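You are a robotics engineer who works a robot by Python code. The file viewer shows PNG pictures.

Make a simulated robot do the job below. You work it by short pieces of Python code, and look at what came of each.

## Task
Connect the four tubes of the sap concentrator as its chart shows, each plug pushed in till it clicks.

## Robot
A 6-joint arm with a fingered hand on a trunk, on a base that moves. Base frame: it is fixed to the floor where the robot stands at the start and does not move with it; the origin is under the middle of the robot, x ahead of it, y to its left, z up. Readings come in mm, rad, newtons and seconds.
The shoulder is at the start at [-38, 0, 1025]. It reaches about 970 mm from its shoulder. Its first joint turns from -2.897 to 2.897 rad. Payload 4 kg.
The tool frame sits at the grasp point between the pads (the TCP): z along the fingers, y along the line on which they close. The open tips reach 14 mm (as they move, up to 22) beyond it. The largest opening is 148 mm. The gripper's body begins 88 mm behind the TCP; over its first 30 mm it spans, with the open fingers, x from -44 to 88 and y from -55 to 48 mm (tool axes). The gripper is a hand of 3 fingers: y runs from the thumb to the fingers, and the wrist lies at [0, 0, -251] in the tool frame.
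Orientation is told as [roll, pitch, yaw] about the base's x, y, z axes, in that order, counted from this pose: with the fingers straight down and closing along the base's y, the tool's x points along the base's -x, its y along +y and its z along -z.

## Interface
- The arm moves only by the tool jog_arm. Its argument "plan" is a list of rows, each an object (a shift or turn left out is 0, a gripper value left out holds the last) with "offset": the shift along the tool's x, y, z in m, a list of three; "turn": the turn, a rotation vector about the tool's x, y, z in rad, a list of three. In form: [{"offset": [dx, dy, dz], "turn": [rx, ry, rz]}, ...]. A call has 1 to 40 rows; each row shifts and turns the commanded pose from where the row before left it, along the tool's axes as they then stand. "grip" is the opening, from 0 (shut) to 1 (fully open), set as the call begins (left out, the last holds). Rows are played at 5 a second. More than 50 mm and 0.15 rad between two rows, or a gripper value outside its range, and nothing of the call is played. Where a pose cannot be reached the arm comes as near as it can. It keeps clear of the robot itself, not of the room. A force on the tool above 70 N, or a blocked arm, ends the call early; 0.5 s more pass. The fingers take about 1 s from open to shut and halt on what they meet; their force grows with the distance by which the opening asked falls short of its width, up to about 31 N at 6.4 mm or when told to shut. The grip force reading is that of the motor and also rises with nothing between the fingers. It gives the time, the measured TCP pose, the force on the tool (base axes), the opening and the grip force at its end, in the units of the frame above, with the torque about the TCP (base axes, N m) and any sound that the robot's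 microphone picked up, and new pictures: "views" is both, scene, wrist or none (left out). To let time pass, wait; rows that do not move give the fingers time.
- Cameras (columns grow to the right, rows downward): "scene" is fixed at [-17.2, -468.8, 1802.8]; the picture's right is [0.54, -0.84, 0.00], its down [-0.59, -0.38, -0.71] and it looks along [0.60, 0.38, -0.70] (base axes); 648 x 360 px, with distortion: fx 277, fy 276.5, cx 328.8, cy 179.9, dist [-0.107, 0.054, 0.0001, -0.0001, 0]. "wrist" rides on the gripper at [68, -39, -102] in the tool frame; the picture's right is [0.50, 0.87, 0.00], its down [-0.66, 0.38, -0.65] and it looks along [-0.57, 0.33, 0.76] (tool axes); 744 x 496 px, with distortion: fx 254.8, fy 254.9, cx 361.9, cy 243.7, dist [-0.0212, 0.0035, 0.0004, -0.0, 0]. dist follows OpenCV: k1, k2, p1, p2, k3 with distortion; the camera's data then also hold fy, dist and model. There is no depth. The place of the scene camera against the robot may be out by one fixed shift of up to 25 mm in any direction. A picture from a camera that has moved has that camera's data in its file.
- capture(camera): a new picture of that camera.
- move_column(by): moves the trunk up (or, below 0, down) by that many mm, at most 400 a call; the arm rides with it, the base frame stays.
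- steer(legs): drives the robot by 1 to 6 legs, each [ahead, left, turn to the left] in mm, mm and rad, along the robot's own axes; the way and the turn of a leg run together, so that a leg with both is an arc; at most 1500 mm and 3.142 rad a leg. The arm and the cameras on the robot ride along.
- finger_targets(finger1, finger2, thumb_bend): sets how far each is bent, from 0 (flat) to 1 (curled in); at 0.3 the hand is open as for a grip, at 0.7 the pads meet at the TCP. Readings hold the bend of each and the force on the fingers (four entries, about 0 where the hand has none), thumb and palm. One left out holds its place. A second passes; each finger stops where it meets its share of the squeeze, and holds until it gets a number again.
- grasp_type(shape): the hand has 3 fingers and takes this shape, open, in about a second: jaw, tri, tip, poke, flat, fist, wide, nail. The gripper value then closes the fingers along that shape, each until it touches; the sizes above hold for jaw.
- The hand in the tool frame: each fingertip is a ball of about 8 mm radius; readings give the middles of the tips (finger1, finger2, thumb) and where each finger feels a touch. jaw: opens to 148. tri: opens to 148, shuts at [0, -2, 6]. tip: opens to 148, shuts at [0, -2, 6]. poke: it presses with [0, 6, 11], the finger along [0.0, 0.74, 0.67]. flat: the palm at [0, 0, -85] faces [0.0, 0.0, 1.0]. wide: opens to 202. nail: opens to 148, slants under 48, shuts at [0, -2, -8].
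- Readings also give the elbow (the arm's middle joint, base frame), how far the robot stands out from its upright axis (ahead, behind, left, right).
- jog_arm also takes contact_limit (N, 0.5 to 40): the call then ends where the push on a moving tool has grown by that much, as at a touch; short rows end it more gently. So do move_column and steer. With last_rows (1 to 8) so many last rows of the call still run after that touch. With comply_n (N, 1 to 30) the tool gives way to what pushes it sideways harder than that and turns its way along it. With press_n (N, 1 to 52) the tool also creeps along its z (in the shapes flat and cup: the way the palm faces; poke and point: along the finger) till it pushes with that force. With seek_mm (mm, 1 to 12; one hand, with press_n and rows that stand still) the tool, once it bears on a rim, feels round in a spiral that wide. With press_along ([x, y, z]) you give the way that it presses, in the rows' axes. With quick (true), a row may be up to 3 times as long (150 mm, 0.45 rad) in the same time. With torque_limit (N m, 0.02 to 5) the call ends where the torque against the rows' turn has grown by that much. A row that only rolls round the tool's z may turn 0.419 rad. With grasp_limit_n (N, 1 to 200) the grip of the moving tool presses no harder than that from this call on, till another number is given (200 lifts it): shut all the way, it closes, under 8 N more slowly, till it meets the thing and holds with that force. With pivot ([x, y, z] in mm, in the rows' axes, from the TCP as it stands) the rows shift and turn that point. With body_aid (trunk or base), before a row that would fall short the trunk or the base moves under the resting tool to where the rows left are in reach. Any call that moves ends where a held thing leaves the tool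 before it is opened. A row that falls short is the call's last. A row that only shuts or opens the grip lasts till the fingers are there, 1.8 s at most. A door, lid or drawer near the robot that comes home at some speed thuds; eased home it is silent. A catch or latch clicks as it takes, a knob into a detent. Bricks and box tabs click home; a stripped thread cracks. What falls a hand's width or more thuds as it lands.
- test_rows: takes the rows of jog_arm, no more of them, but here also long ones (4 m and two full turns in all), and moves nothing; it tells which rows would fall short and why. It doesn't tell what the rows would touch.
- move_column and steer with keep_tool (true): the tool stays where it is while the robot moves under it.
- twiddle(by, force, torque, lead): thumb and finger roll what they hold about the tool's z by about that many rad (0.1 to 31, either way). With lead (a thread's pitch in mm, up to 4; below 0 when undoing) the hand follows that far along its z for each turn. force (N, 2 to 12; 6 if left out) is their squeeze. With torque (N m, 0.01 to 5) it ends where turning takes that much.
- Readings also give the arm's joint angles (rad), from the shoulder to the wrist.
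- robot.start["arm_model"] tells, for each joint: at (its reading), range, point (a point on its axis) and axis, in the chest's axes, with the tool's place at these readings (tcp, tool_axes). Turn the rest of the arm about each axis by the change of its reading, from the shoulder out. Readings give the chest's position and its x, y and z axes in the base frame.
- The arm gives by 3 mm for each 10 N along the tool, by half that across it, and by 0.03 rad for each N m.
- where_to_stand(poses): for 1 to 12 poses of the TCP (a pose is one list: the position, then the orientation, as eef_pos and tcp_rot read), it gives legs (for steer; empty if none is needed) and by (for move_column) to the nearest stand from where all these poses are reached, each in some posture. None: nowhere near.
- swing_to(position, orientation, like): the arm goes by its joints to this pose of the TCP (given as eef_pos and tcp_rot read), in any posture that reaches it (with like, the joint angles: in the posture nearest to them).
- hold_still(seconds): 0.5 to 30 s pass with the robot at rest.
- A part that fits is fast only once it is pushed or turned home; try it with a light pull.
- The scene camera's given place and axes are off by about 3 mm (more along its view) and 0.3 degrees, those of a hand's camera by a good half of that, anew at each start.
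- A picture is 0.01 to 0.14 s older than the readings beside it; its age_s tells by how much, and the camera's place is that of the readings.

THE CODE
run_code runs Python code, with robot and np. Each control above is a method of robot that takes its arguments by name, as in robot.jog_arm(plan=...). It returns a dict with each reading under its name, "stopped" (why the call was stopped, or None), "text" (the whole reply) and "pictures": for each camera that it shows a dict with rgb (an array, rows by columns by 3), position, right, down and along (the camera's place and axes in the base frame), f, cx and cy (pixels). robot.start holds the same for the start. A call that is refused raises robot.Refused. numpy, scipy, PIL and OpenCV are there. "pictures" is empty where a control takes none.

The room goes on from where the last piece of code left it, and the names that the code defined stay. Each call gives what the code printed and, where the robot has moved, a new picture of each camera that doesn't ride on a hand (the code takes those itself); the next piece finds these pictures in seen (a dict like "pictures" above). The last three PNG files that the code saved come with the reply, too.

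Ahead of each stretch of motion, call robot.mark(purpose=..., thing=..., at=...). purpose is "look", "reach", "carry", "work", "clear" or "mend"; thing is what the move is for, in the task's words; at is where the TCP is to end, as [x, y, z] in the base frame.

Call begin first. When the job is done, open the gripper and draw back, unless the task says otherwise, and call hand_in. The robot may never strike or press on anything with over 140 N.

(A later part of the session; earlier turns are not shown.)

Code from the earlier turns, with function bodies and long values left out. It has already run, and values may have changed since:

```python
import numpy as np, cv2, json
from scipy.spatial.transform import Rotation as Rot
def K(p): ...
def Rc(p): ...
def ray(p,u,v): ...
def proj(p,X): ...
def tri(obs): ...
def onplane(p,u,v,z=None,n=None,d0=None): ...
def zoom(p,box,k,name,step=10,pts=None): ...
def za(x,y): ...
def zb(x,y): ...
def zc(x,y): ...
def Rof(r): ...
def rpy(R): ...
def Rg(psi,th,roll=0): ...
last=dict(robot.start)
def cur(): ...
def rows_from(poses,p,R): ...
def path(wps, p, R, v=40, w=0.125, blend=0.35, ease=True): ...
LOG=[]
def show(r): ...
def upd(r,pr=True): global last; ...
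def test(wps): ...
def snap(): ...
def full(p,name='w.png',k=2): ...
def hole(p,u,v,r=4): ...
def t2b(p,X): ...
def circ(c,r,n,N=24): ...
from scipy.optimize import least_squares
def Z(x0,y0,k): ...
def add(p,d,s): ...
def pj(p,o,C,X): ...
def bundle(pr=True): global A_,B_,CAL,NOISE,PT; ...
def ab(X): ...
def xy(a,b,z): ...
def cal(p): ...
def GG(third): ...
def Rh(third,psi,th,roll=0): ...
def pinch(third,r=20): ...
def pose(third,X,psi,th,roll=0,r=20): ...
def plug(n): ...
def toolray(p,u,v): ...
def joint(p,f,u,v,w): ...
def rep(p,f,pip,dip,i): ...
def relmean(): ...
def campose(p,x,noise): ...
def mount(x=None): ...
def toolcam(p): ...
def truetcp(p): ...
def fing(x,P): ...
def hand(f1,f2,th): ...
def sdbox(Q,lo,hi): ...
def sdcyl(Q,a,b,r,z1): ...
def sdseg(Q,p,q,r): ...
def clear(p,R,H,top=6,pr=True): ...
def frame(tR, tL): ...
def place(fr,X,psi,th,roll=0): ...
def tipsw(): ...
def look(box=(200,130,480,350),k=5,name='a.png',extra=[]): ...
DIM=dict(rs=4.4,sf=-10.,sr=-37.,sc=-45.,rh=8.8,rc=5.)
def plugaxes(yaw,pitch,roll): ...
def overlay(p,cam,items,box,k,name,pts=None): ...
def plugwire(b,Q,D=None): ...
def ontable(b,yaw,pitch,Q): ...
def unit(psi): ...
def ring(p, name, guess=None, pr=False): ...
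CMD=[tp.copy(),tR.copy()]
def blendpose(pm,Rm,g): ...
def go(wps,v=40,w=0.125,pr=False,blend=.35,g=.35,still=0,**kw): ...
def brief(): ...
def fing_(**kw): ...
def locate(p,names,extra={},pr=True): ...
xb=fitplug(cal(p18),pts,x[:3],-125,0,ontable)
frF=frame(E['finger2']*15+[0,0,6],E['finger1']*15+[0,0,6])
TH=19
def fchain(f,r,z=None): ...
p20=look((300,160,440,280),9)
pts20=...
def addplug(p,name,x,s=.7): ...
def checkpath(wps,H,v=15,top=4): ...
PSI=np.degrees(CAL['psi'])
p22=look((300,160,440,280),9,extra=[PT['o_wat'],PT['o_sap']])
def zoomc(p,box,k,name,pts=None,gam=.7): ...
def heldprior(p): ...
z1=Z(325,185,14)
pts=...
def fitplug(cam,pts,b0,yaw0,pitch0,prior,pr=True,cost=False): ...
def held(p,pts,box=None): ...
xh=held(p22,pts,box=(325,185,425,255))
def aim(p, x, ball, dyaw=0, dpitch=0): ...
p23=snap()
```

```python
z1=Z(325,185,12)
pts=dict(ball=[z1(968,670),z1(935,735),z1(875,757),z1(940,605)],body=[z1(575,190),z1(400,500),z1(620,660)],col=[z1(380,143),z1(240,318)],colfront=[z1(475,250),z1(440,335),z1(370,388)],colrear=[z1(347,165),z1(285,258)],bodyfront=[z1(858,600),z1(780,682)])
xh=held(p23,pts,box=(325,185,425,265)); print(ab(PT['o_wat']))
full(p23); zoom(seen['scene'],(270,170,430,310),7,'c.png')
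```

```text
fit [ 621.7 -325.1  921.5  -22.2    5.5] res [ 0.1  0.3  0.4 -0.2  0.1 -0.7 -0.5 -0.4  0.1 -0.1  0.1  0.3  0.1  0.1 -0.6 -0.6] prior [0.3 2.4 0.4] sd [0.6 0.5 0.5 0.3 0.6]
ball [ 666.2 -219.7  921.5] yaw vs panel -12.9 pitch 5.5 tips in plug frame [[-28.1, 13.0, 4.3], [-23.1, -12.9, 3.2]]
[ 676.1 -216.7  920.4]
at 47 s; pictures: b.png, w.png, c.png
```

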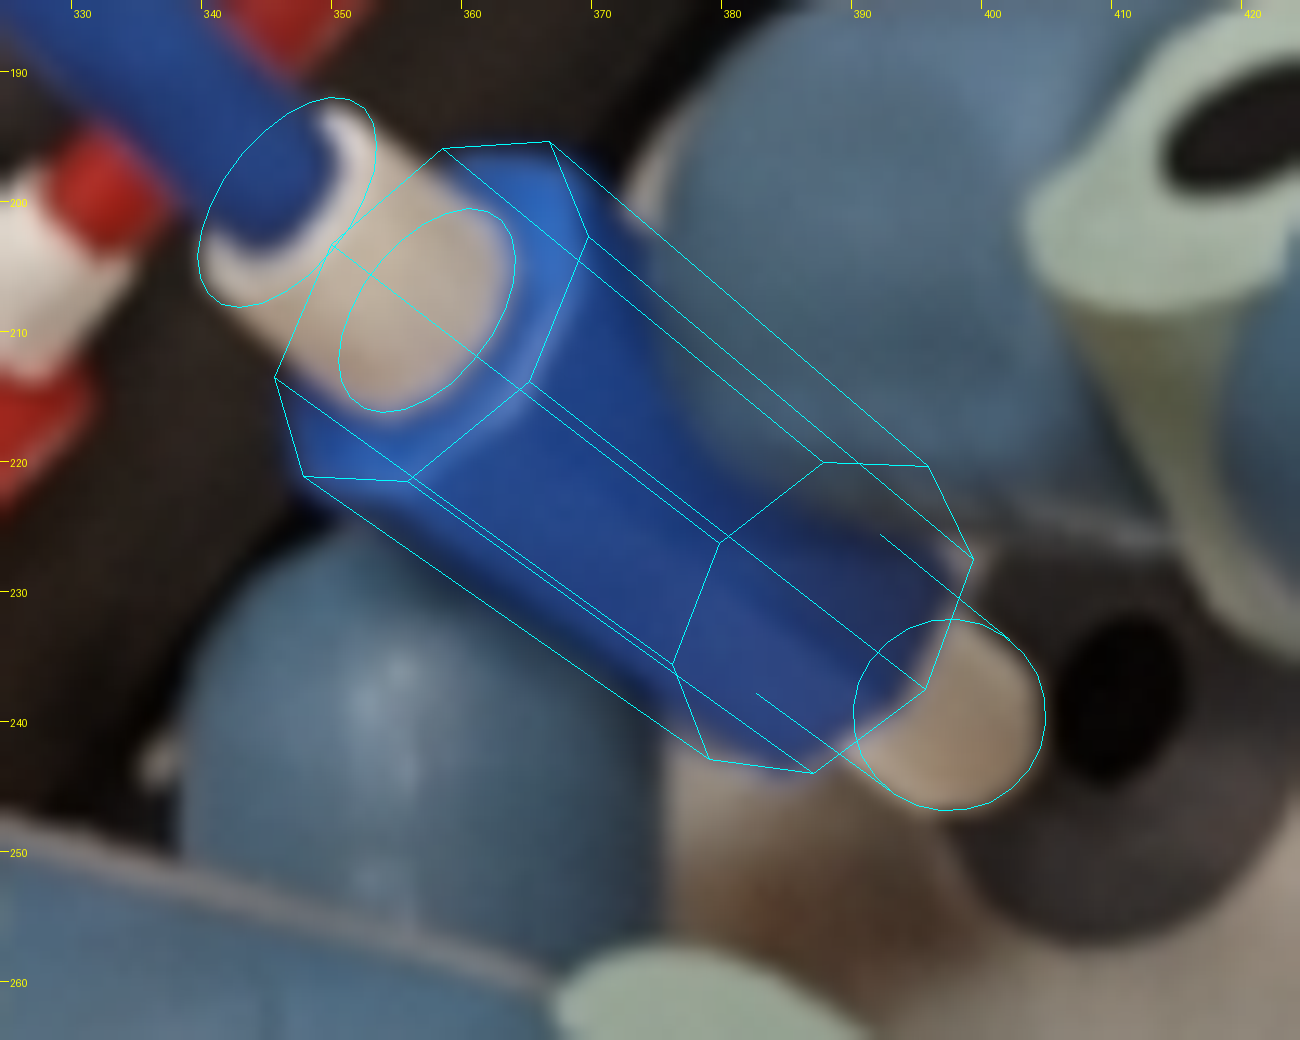

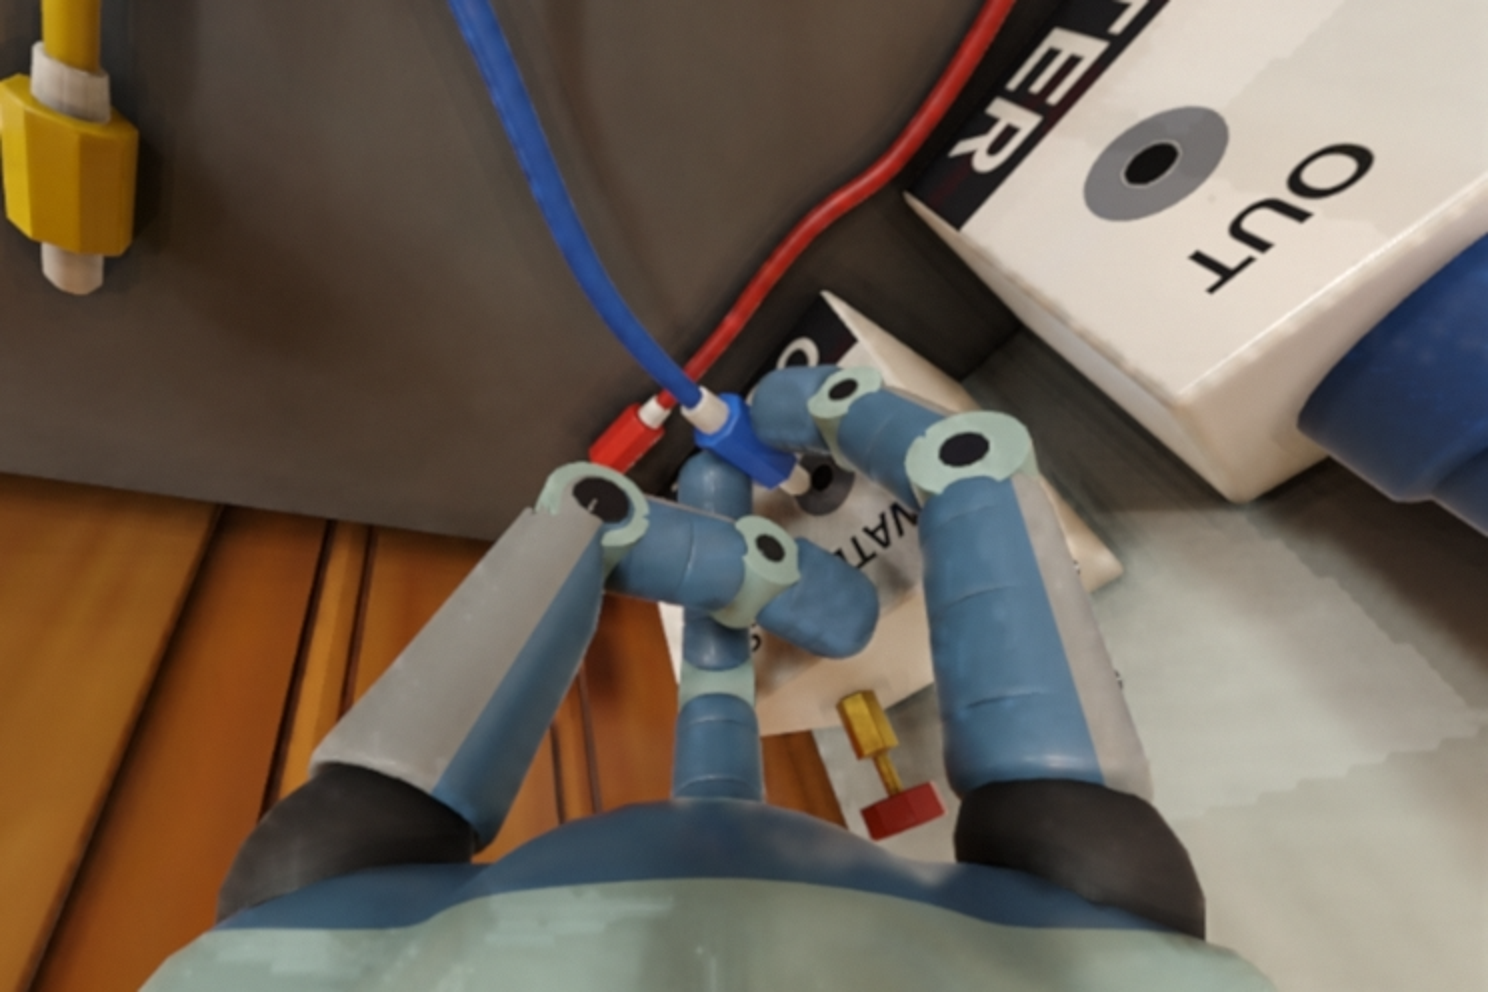

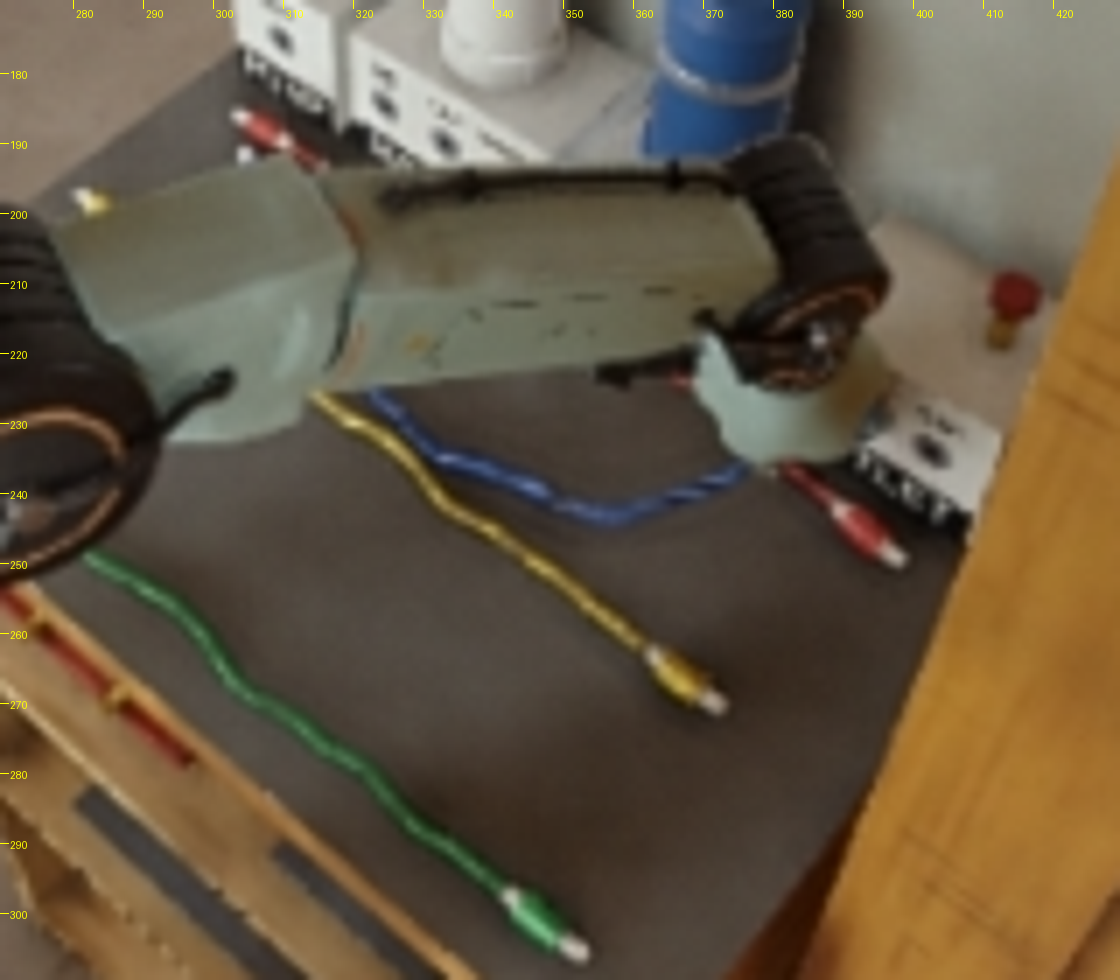

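```python
robot.mark(purpose='work',thing='blue plug into OUTLET WATER',at=(PT['o_wat']-18*A_).tolist())
S_=PT['o_wat']
w1=aim(p23,xh,S_-7*A_+.4*B_); w2=aim(p23,xh,S_+0.5*A_)
go([w1,w2],v=3,contact_limit=4,g=0)
p24=snap(); locate(p24,['f_out']); zoomc(p24,(325,185,435,265),12,'a.png',pts=proj(cal(p24),[PT['o_wat']])); print(ab(truetcp(p24)[0]-CMD[0]))
```

```text
err [-0.   0.8 -0.4] [-0.1 -1.4 -1.3] t 48.5 F(ab) [-0.3 -0.8  1.1] ff [8.5, 8.7, 0.1, 0.1, 0.0, 0.0] tips [[14.3, 10.8, 6.2], [-11.1, 4.5, 6.4], [0.2, 27.9, -37.8]]
   >> touch: [[9.0, 8.9, 6.7], [-7.1, 6.2, 6.8], -]
loc [-0.1 -0.1 -0.2] [-0.1  0.2 -0. ] res [-0.1 -0. ]
[ 0.7  0.6 -0.9]
at 49 s; pictures: scene, a.png
```

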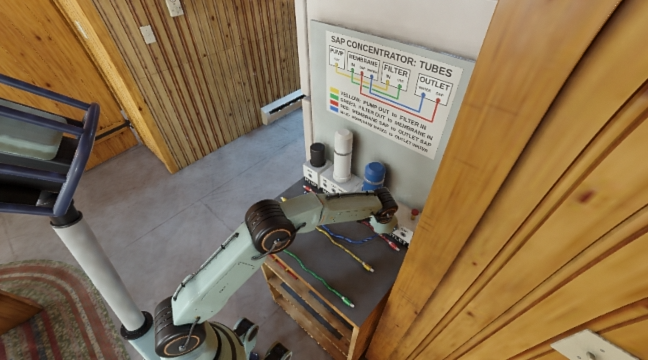

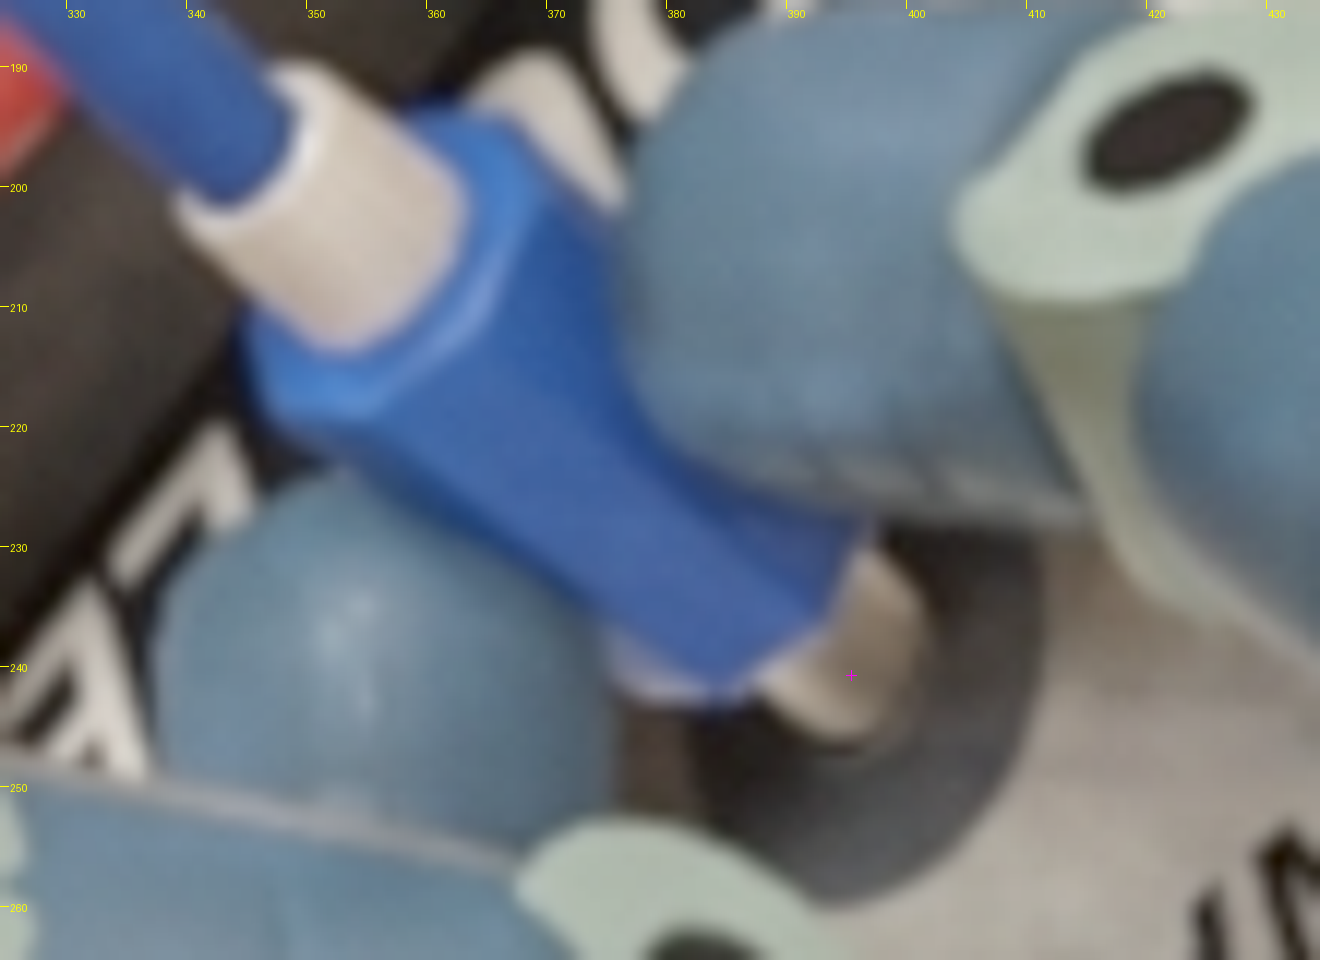

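```python
def heldin(p,pts,S_,box=None,depth=0):
    pri0=heldprior(p)
    def pri(b,yaw,pitch,Q):
        e=Q[:,0]; X=b+e*((S_-b)@A_)/(e@A_)-S_
        return pri0(b,yaw,pitch,Q)+[X@B_/.5,X[2]/.5]
    sol=[fitplug(cal(p),pts,S_+depth*A_,PSI+dy,dp,pri,False,True) for dy in(-12,0,12) for dp in(0,)]
    x=min(sol,key=lambda s:s[1])[0]; x=fitplug(cal(p),pts,x[:3],x[3],x[4],pri); tp,tR=truetcp(p)
    Q=plugaxes(x[3],x[4],0); print('ball-socket',ab(x[:3]-S_),'yaw vs panel',round(x[3]-PSI,1),'pitch',round(x[4],1),'tips in plug frame',((tp+np.array(last['fingertips'])[:2]@tR.T-x[:3])@Q).round(1).tolist())
    if box: overlay(p,cal(p),[(x[:3],Q)],box,13,'b.png')
    return x
z1=Z(325,185,12)
pts=dict(body=[z1(570,175),z1(380,490),z1(600,645)],col=[z1(375,108),z1(230,285)],colfront=[z1(470,205),z1(435,295),z1(360,352)],colrear=[z1(338,125),z1(275,218)],bodyfront=[z1(845,575),z1(770,672)],stem=[z1(790,715)])
xh=heldin(p24,pts,S_,box=(325,185,425,265))
```

```text
fit [ 630.7 -322.4  919.5  -24.4    3.5] res [-0.2 -0.2 -0.5 -0.3 -0.1  0.1  0.   0.1  0.1 -0.  -0.3  0.1  0. ] prior [-0.7  0.8  0.2  1.6 -1.5] sd [0.6 0.4 0.3 0.4 0.9]
ball-socket [-1.3  1.2 -0.8] yaw vs panel -15.0 pitch 3.5 tips in plug frame [[-24.0, 12.5, 3.3], [-20.6, -13.3, 0.8]]
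at 49 s; pictures: b.png
```

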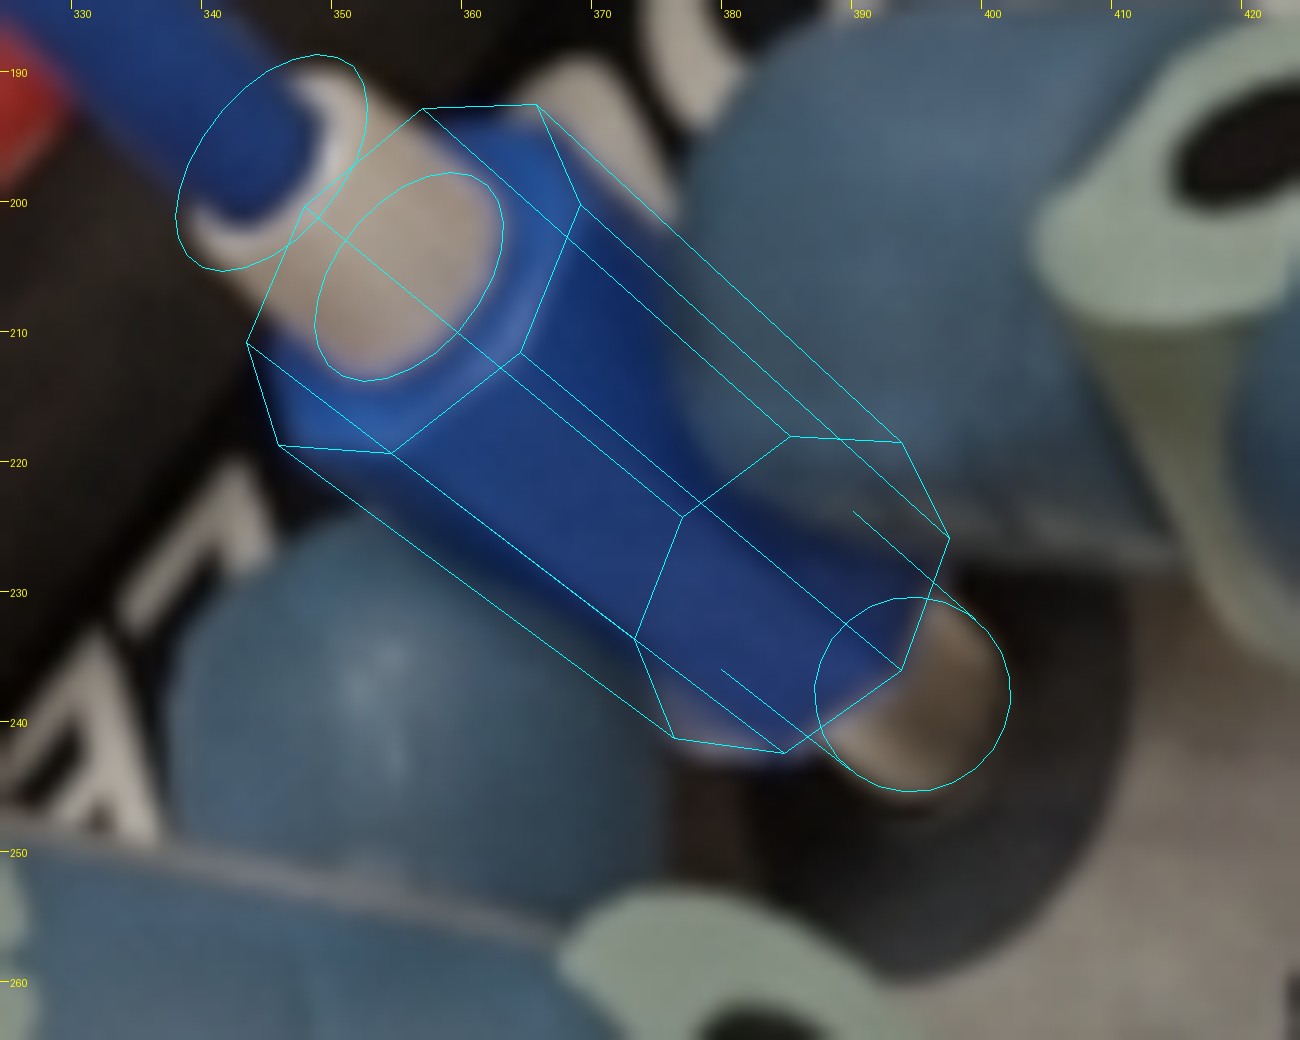

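```python
def pinchw(p=None):
    tp,tR=truetcp(p) if p is not None else CMD
    T=np.array(last['fingertips'])[:2].mean(0)+[0,-.4,1.3]; return tp+tR@T,T
Xp,T=pinchw(p24); print('pinch-socket',ab(Xp-S_),'cmd',ab(pinchw()[0]-S_))
def hold_at(X,T,psi,th): return place((T,frF[1]),X,psi,th)
d0=(Xp-S_)@A_
go([hold_at(S_+(d0+3.5)*A_,T,PSI,26)],v=2.5,w=.04,contact_limit=6,g=0)
p25=snap(); locate(p25,['f_out']); zoomc(p25,(325,185,435,265),12,'a.png',pts=proj(cal(p25),[PT['o_wat']])); print(ab(truetcp(p25)[0]-CMD[0]),'pinch-socket',ab(pinchw(p25)[0]-S_))
```

```text
pinch-socket [-23.    6.6  -1.5] cmd [-23.8   6.   -0.6]
err [-1.2  1.9 -1.1] [0.1 0.8 7.1] t 50.1 F(ab) [-3.6  2.6 -0.7] ff [10.2, 7.6, 0.1, 0.0, 0.0, 0.0] tips [[14.4, 6.9, 5.9], [-8.5, 4.7, 5.2], [0.2, 27.9, -37.8]]
   >> touch: [[10.2, 6.6, 7.1], [-3.8, 3.7, 6.7], -]
loc [0.1 0.3 0.3] [ 0.1 -0.2  0.1] res [0.1 0. ]
[-1.3  1.7 -0.8] pinch-socket [-22.8   3.1  -0.9]
at 50 s; pictures: scene, a.png
```

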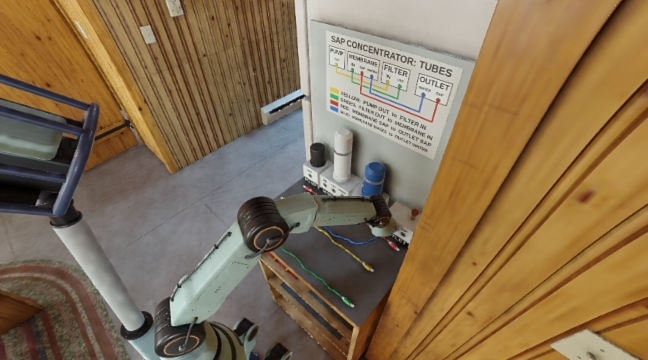

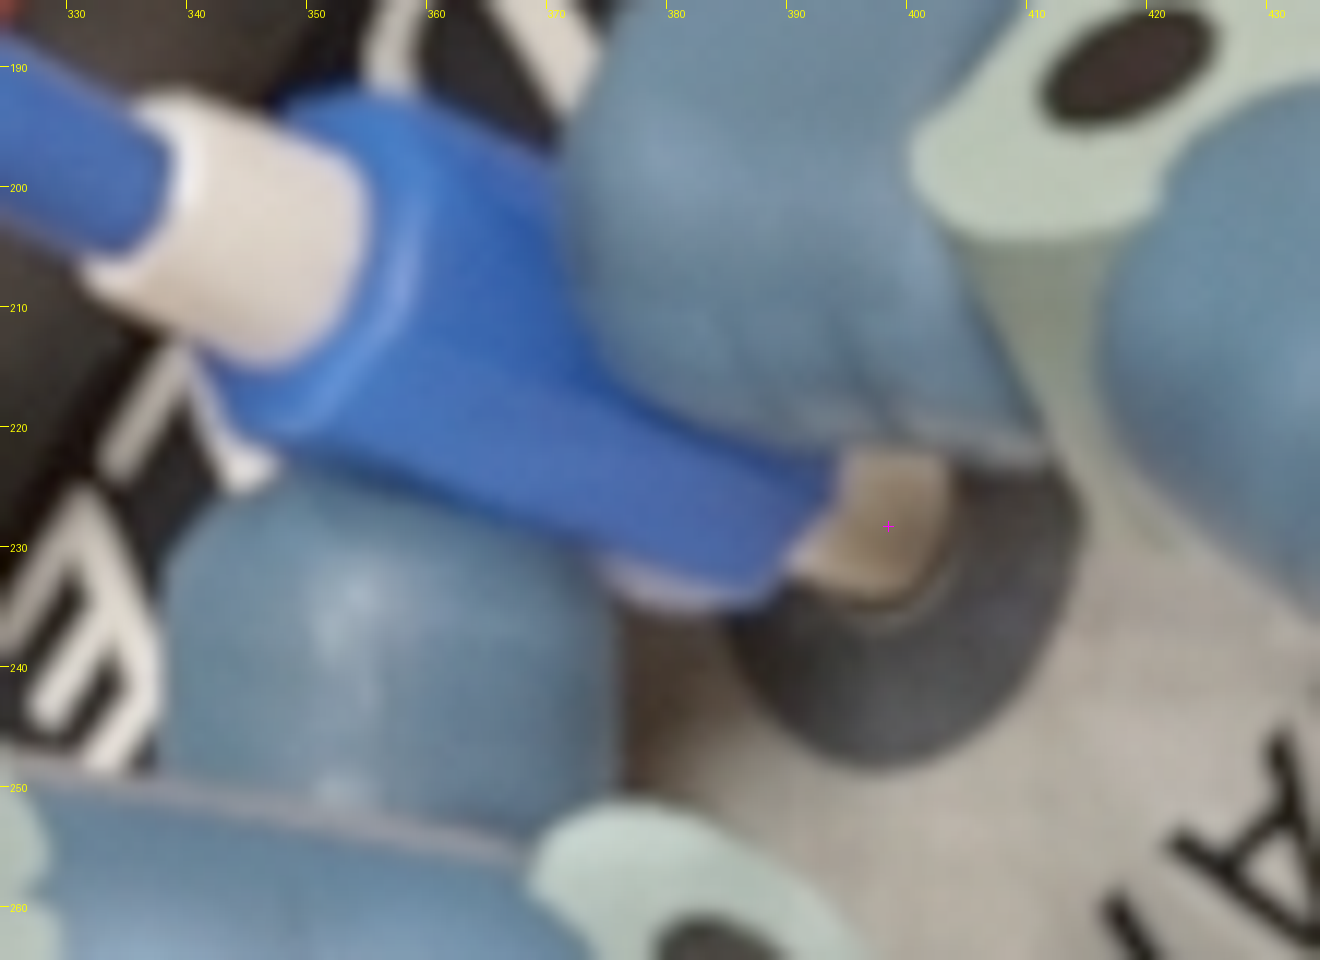

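```python
pts=dict(body=[z1(500,135),z1(360,478),z1(560,545)],col=[z1(250,112),z1(150,320)],colfront=[z1(370,210),z1(345,305),z1(285,365)],colrear=[z1(205,180),z1(170,265)],bodyfront=[z1(838,480),z1(790,555)],stem=[z1(820,588)])
xh=heldin(p25,pts,S_,box=(325,185,425,265))
xh=held(p25,pts)
```

```text
fit [ 630.6 -323.   919.5  -18.6    5. ] res [ 0.  -0.3 -0.7 -0.3 -0.1 -0.   0.1  0.2 -0.1  0.2 -0.1 -0.1  0.2] prior [-1.8  1.9  0.3  0.6 -1.6] sd [0.6 0.4 0.3 0.6 0.9]
ball-socket [-1.3  0.5 -0.9] yaw vs panel -9.2 pitch 5.0 tips in plug frame [[-22.4, 10.6, 3.5], [-20.9, -12.4, 3.0]]
fit [ 631.1 -323.4  918.9  -18.4    5. ] res [ 0.1 -0.3 -0.6 -0.3 -0.1 -0.   0.   0.2 -0.1  0.1 -0.  -0.   0.3] prior [-1.2  2.5  0.3] sd [0.6 0.5 0.4 0.6 0.9]
ball [ 675.3 -216.5  918.9] yaw vs panel -9.0 pitch 5.0 tips in plug frame [[-22.9, 10.8, 4.0], [-21.4, -12.1, 3.6]]
at 50 s; pictures: b.png
```

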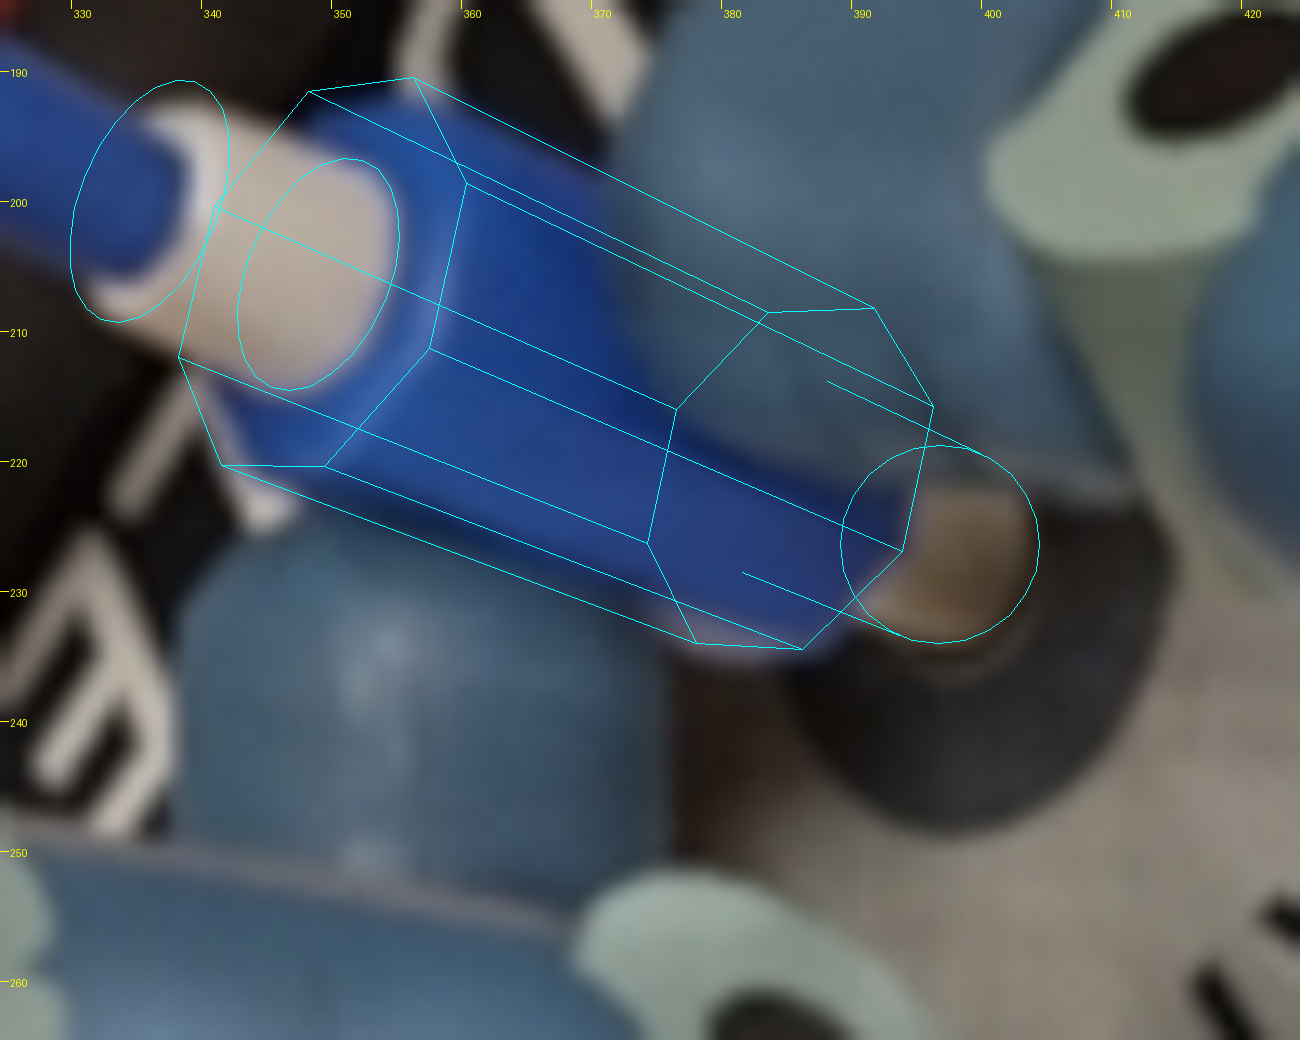

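```python
def chk(names=['f_out'],S=None,box=(325,185,435,265)):
    S=S_ if S is None else S
    p=snap()
    if names: locate(p,names,pr=False)
    zoomc(p,box,12,'a.png',pts=proj(cal(p),[S])); print('hand-cmd',ab(truetcp(p)[0]-CMD[0]),'pinch-socket',ab(pinchw(p)[0]-S),'moment',last['moment']); return p
go([(CMD[0]-3.2*B_+[0,0,2.],CMD[1])],v=2,contact_limit=7,g=0)
p26=chk()
```

```text
err [-1.4  0.7 -1.7] [0.1 0.8 7.1] t 51.1 F(ab) [-3.5  2.9 -0.9] ff [10.8, 7.4, 0.0, 0.0, 0.0, 0.1] tips [[15.8, 5.4, 4.9], [-8.7, 4.8, 5.1], [0.0, 28.6, -37.8]]
   >> touch: [[11.1, 5.5, 6.5], [-3.5, 4.3, 6.8], -]
hand-cmd [-1.1  1.4 -1. ] pinch-socket [-23.6   0.2   1.1] moment [0.01, 0.04, 0.09]
at 51 s; pictures: scene, a.png
```

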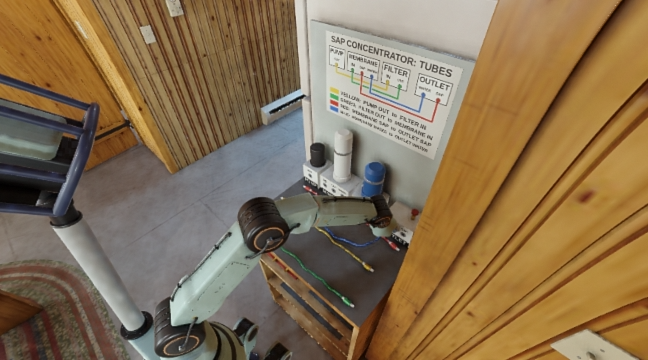

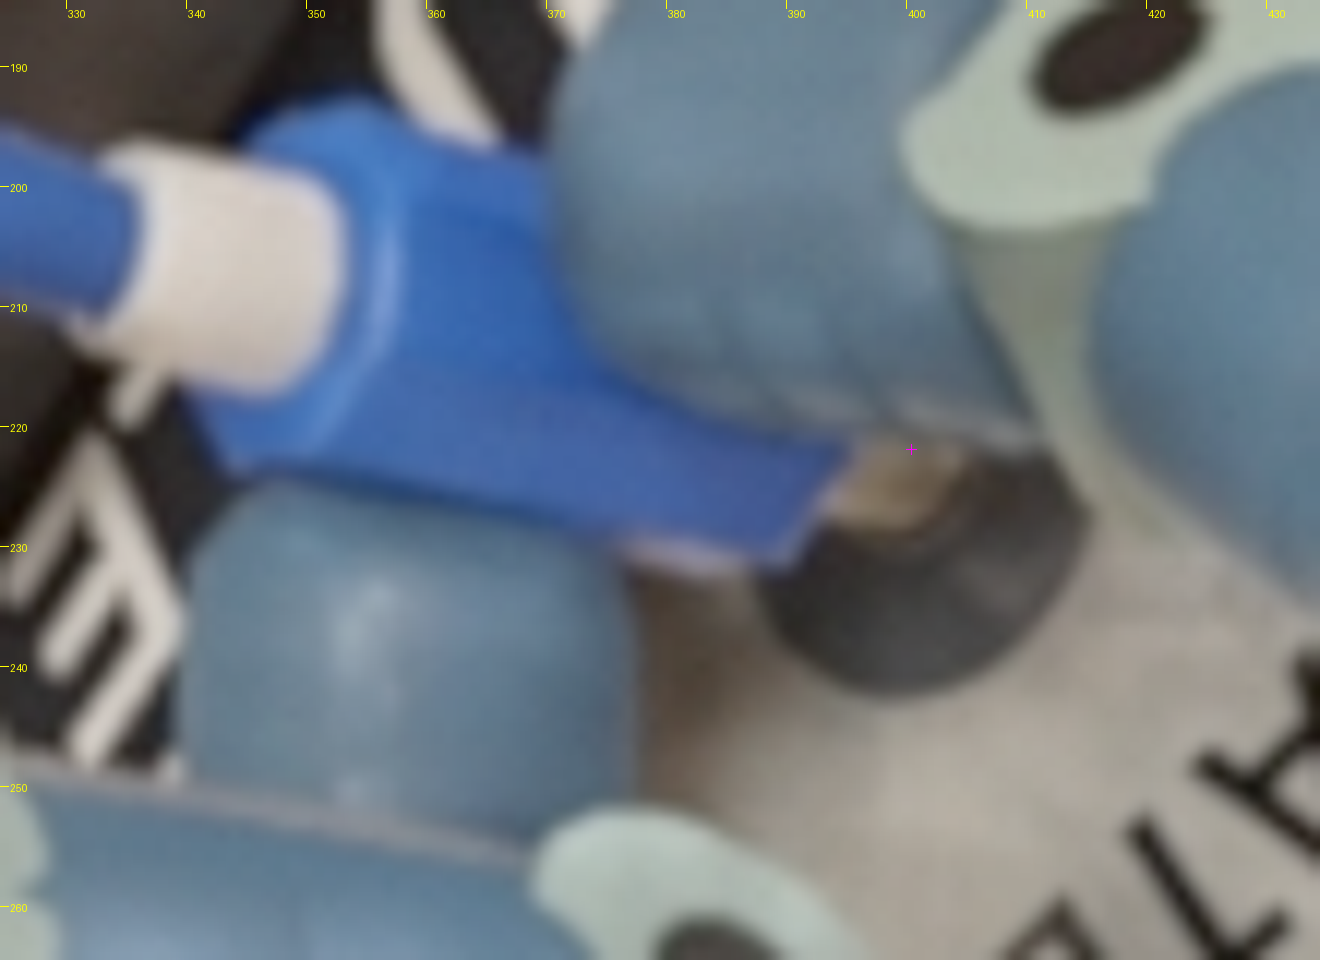

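```python
go([(CMD[0]+5*A_+.5*B_,CMD[1])],v=2,contact_limit=10,g=0)
p27=chk()
```

```text
err [-2.3  1.2 -0.6] [0.3 1.8 7.1] t 52.2 F(ab) [-4.3  2.1 -0.5] ff [10.4, 8.0, 0.0, 0.0, 0.1, 0.1] tips [[15.8, 5.4, 4.9], [-8.8, 4.6, 5.3], [0.0, 28.6, -37.8]]
   >> touch: [[11.2, 5.2, 6.9], [-4.4, 4.3, 7.1], -]
hand-cmd [-1.3  0.9 -0.5] pinch-socket [-18.7   0.1   1.4] moment [0.01, 0.03, 0.09]
at 52 s; pictures: scene, a.png
```

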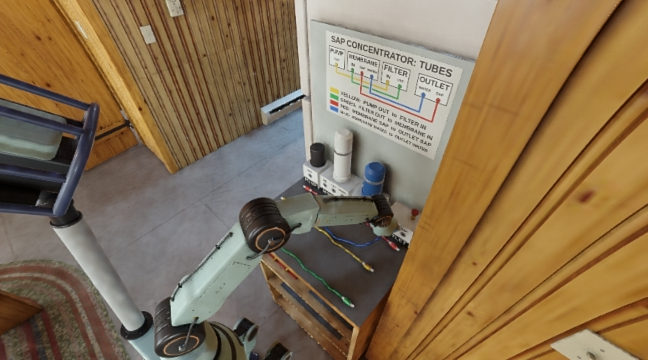

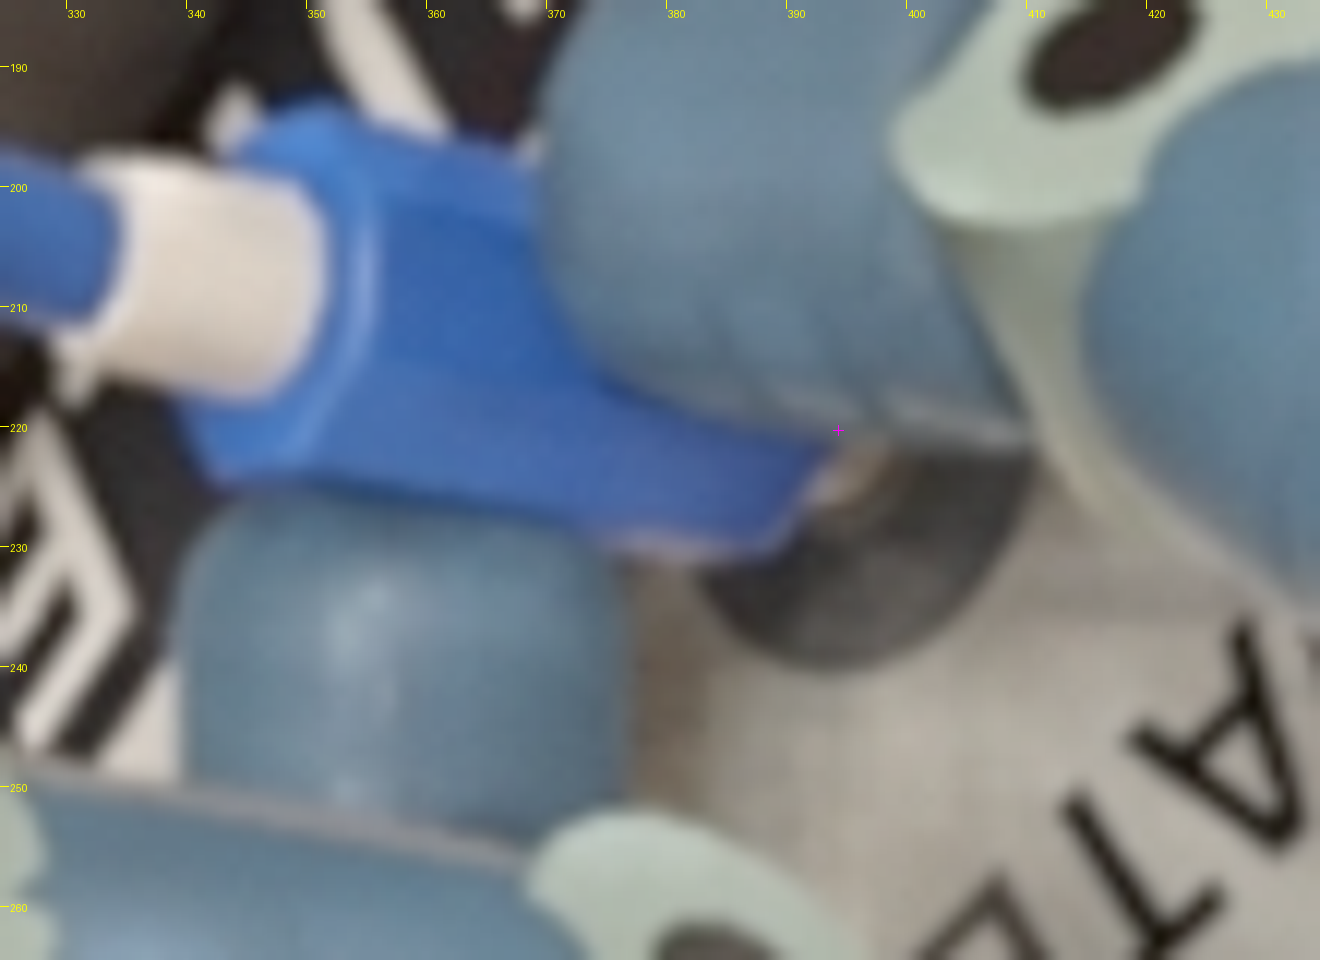

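```python
go([(CMD[0]+6*A_+.5*B_,CMD[1])],v=2,contact_limit=12,g=0)
print(last['text'])
p28=chk()
```

```text
err [-3.5  0.7  1. ] [0.3 1.8 7.1] t 53.4 F(ab) [-7.5  1.6  1.4] ff [10.5, 9.0, 0.0, 0.0, 0.1, 0.0] tips [[15.6, 5.6, 4.8], [-8.5, 2.2, 4.0], [0.0, 28.6, -37.8]]
   >> touch: [[10.1, 5.0, 6.8], [-4.4, 1.7, 6.1], -]
clock: 53.4
eef_pos: [609.8, -323.3, 927.0]
tcp_rot: [0.452, 0.0, -1.727]
wrist_force: [-7.1, 2.8, 1.4]
moment: [0.0, 0.05, 0.03]
finger_gap: 36.6
grip_force: 9.6
shape: fingers
bend: [0.67, 0.7, 1.0]
finger forces: [10.5, 9.0, 0.0, 0.0, 0.1, 0.0]
fingertips: [[15.6, 5.6, 4.8], [-8.5, 2.2, 4.0], [0.0, 28.6, -37.8]]
touch: [[10.1, 5.0, 6.8], [-4.4, 1.7, 6.1], -]
joint angles: [0.543, 0.621, 0.0, 1.22, 0.372, 0.744, -0.581]
elbow: [223.4, -130.0, 1263.6]
joints allow a turn about the tool's z of: [3.491, -2.443]
trunk travel left (down, up): [-175.0, 142.0]
robot x, y, heading: [1.3, 0.8, -0.0]
stands out: [636.0, 313.0, 362.0, 374.0]
chest position: [-68.4, -0.6, 1029.4]
chest axes: [[0.9824, -0.0001, -0.1868], [0.0001, 1.0, -0.0003], [0.1868, 0.0002, 0.9824]]
hand-cmd [-3.9  1.3  0.9] pinch-socket [-16.6   1.1   3. ] moment [0.0, 0.05, 0.03]
at 53 s; pictures: scene, a.png
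```

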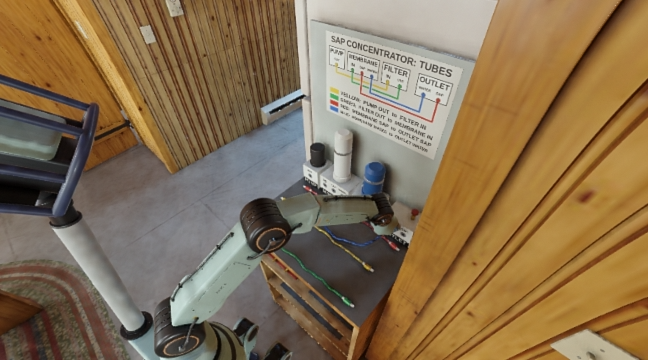

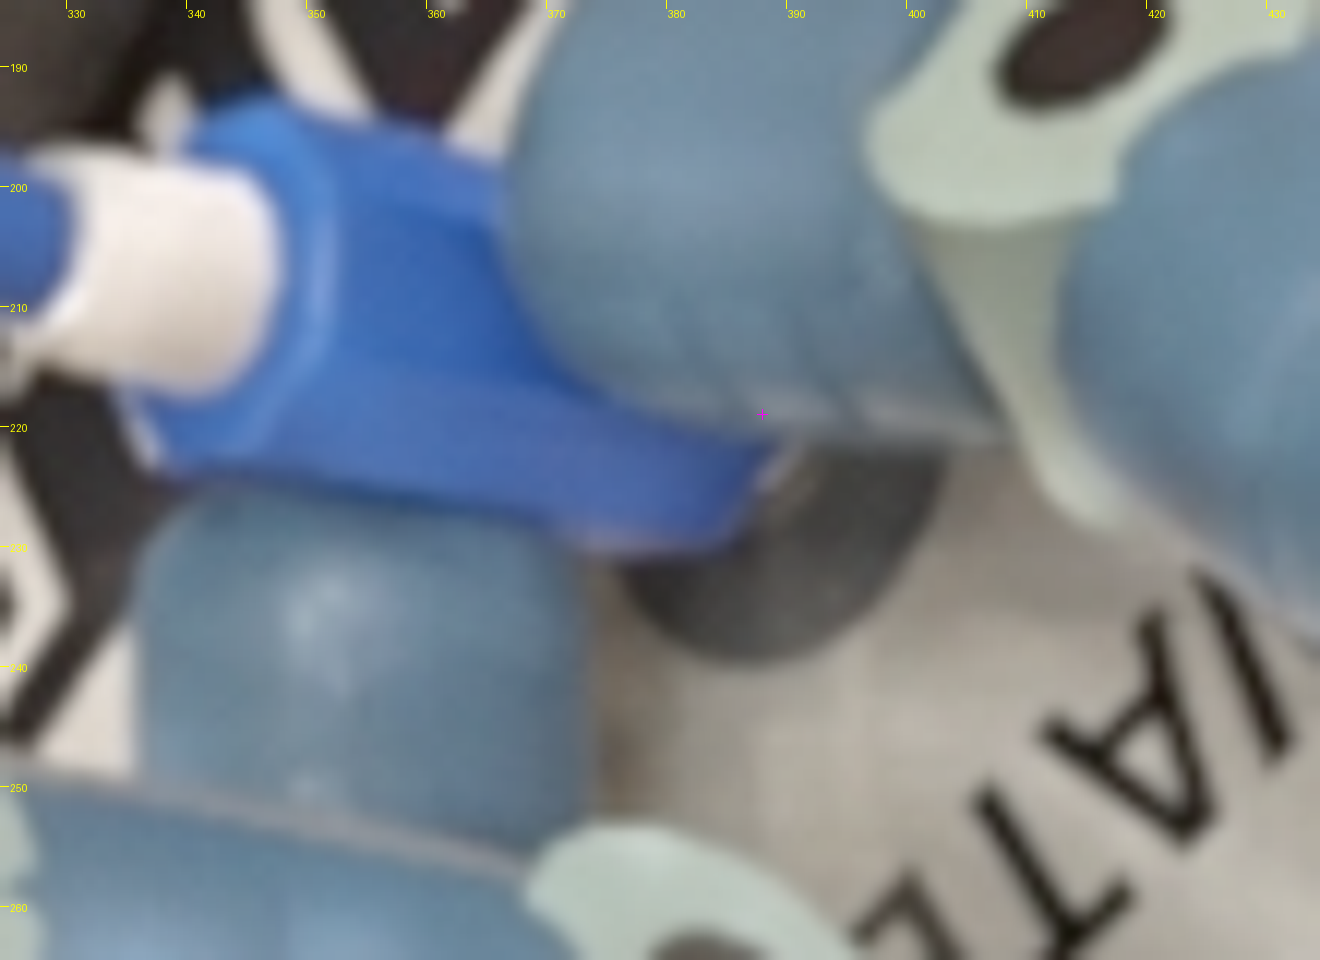

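```python
go([(CMD[0]+6*A_-[0,0,1.2],CMD[1])],v=2.5,contact_limit=12,g=0)
print([l for l in last['text'].split('\n') if ':' not in l or 'sound' in l], [k for k in last if k not in LOG[-3]])
p29=chk()
```

```text
STOPPED stopped in row 4: the force on the tool changed by as much as was asked; the commanded pose now lies on the row's line, as far along as the tool got
t 55.2 F(ab) [-14.5  10.    0.9] ff [11.1, 11.4, 0.1, 0.0, 0.0, 0.0] tips [[10.7, 11.3, 8.3], [-16.4, 10.5, 7.6], [-0.2, 28.1, -38.7]]
   >> touch: [[6.3, 10.6, 9.7], [-17.8, 18.0, 11.8], -]
[] ['stopped in row 4', 'pictures']
hand-cmd [-0.9 -0.5 -0.8] pinch-socket [-8.2 -1.2  2.1] moment [0.12, 0.04, -0.05]
at 55 s; pictures: scene, a.png
```

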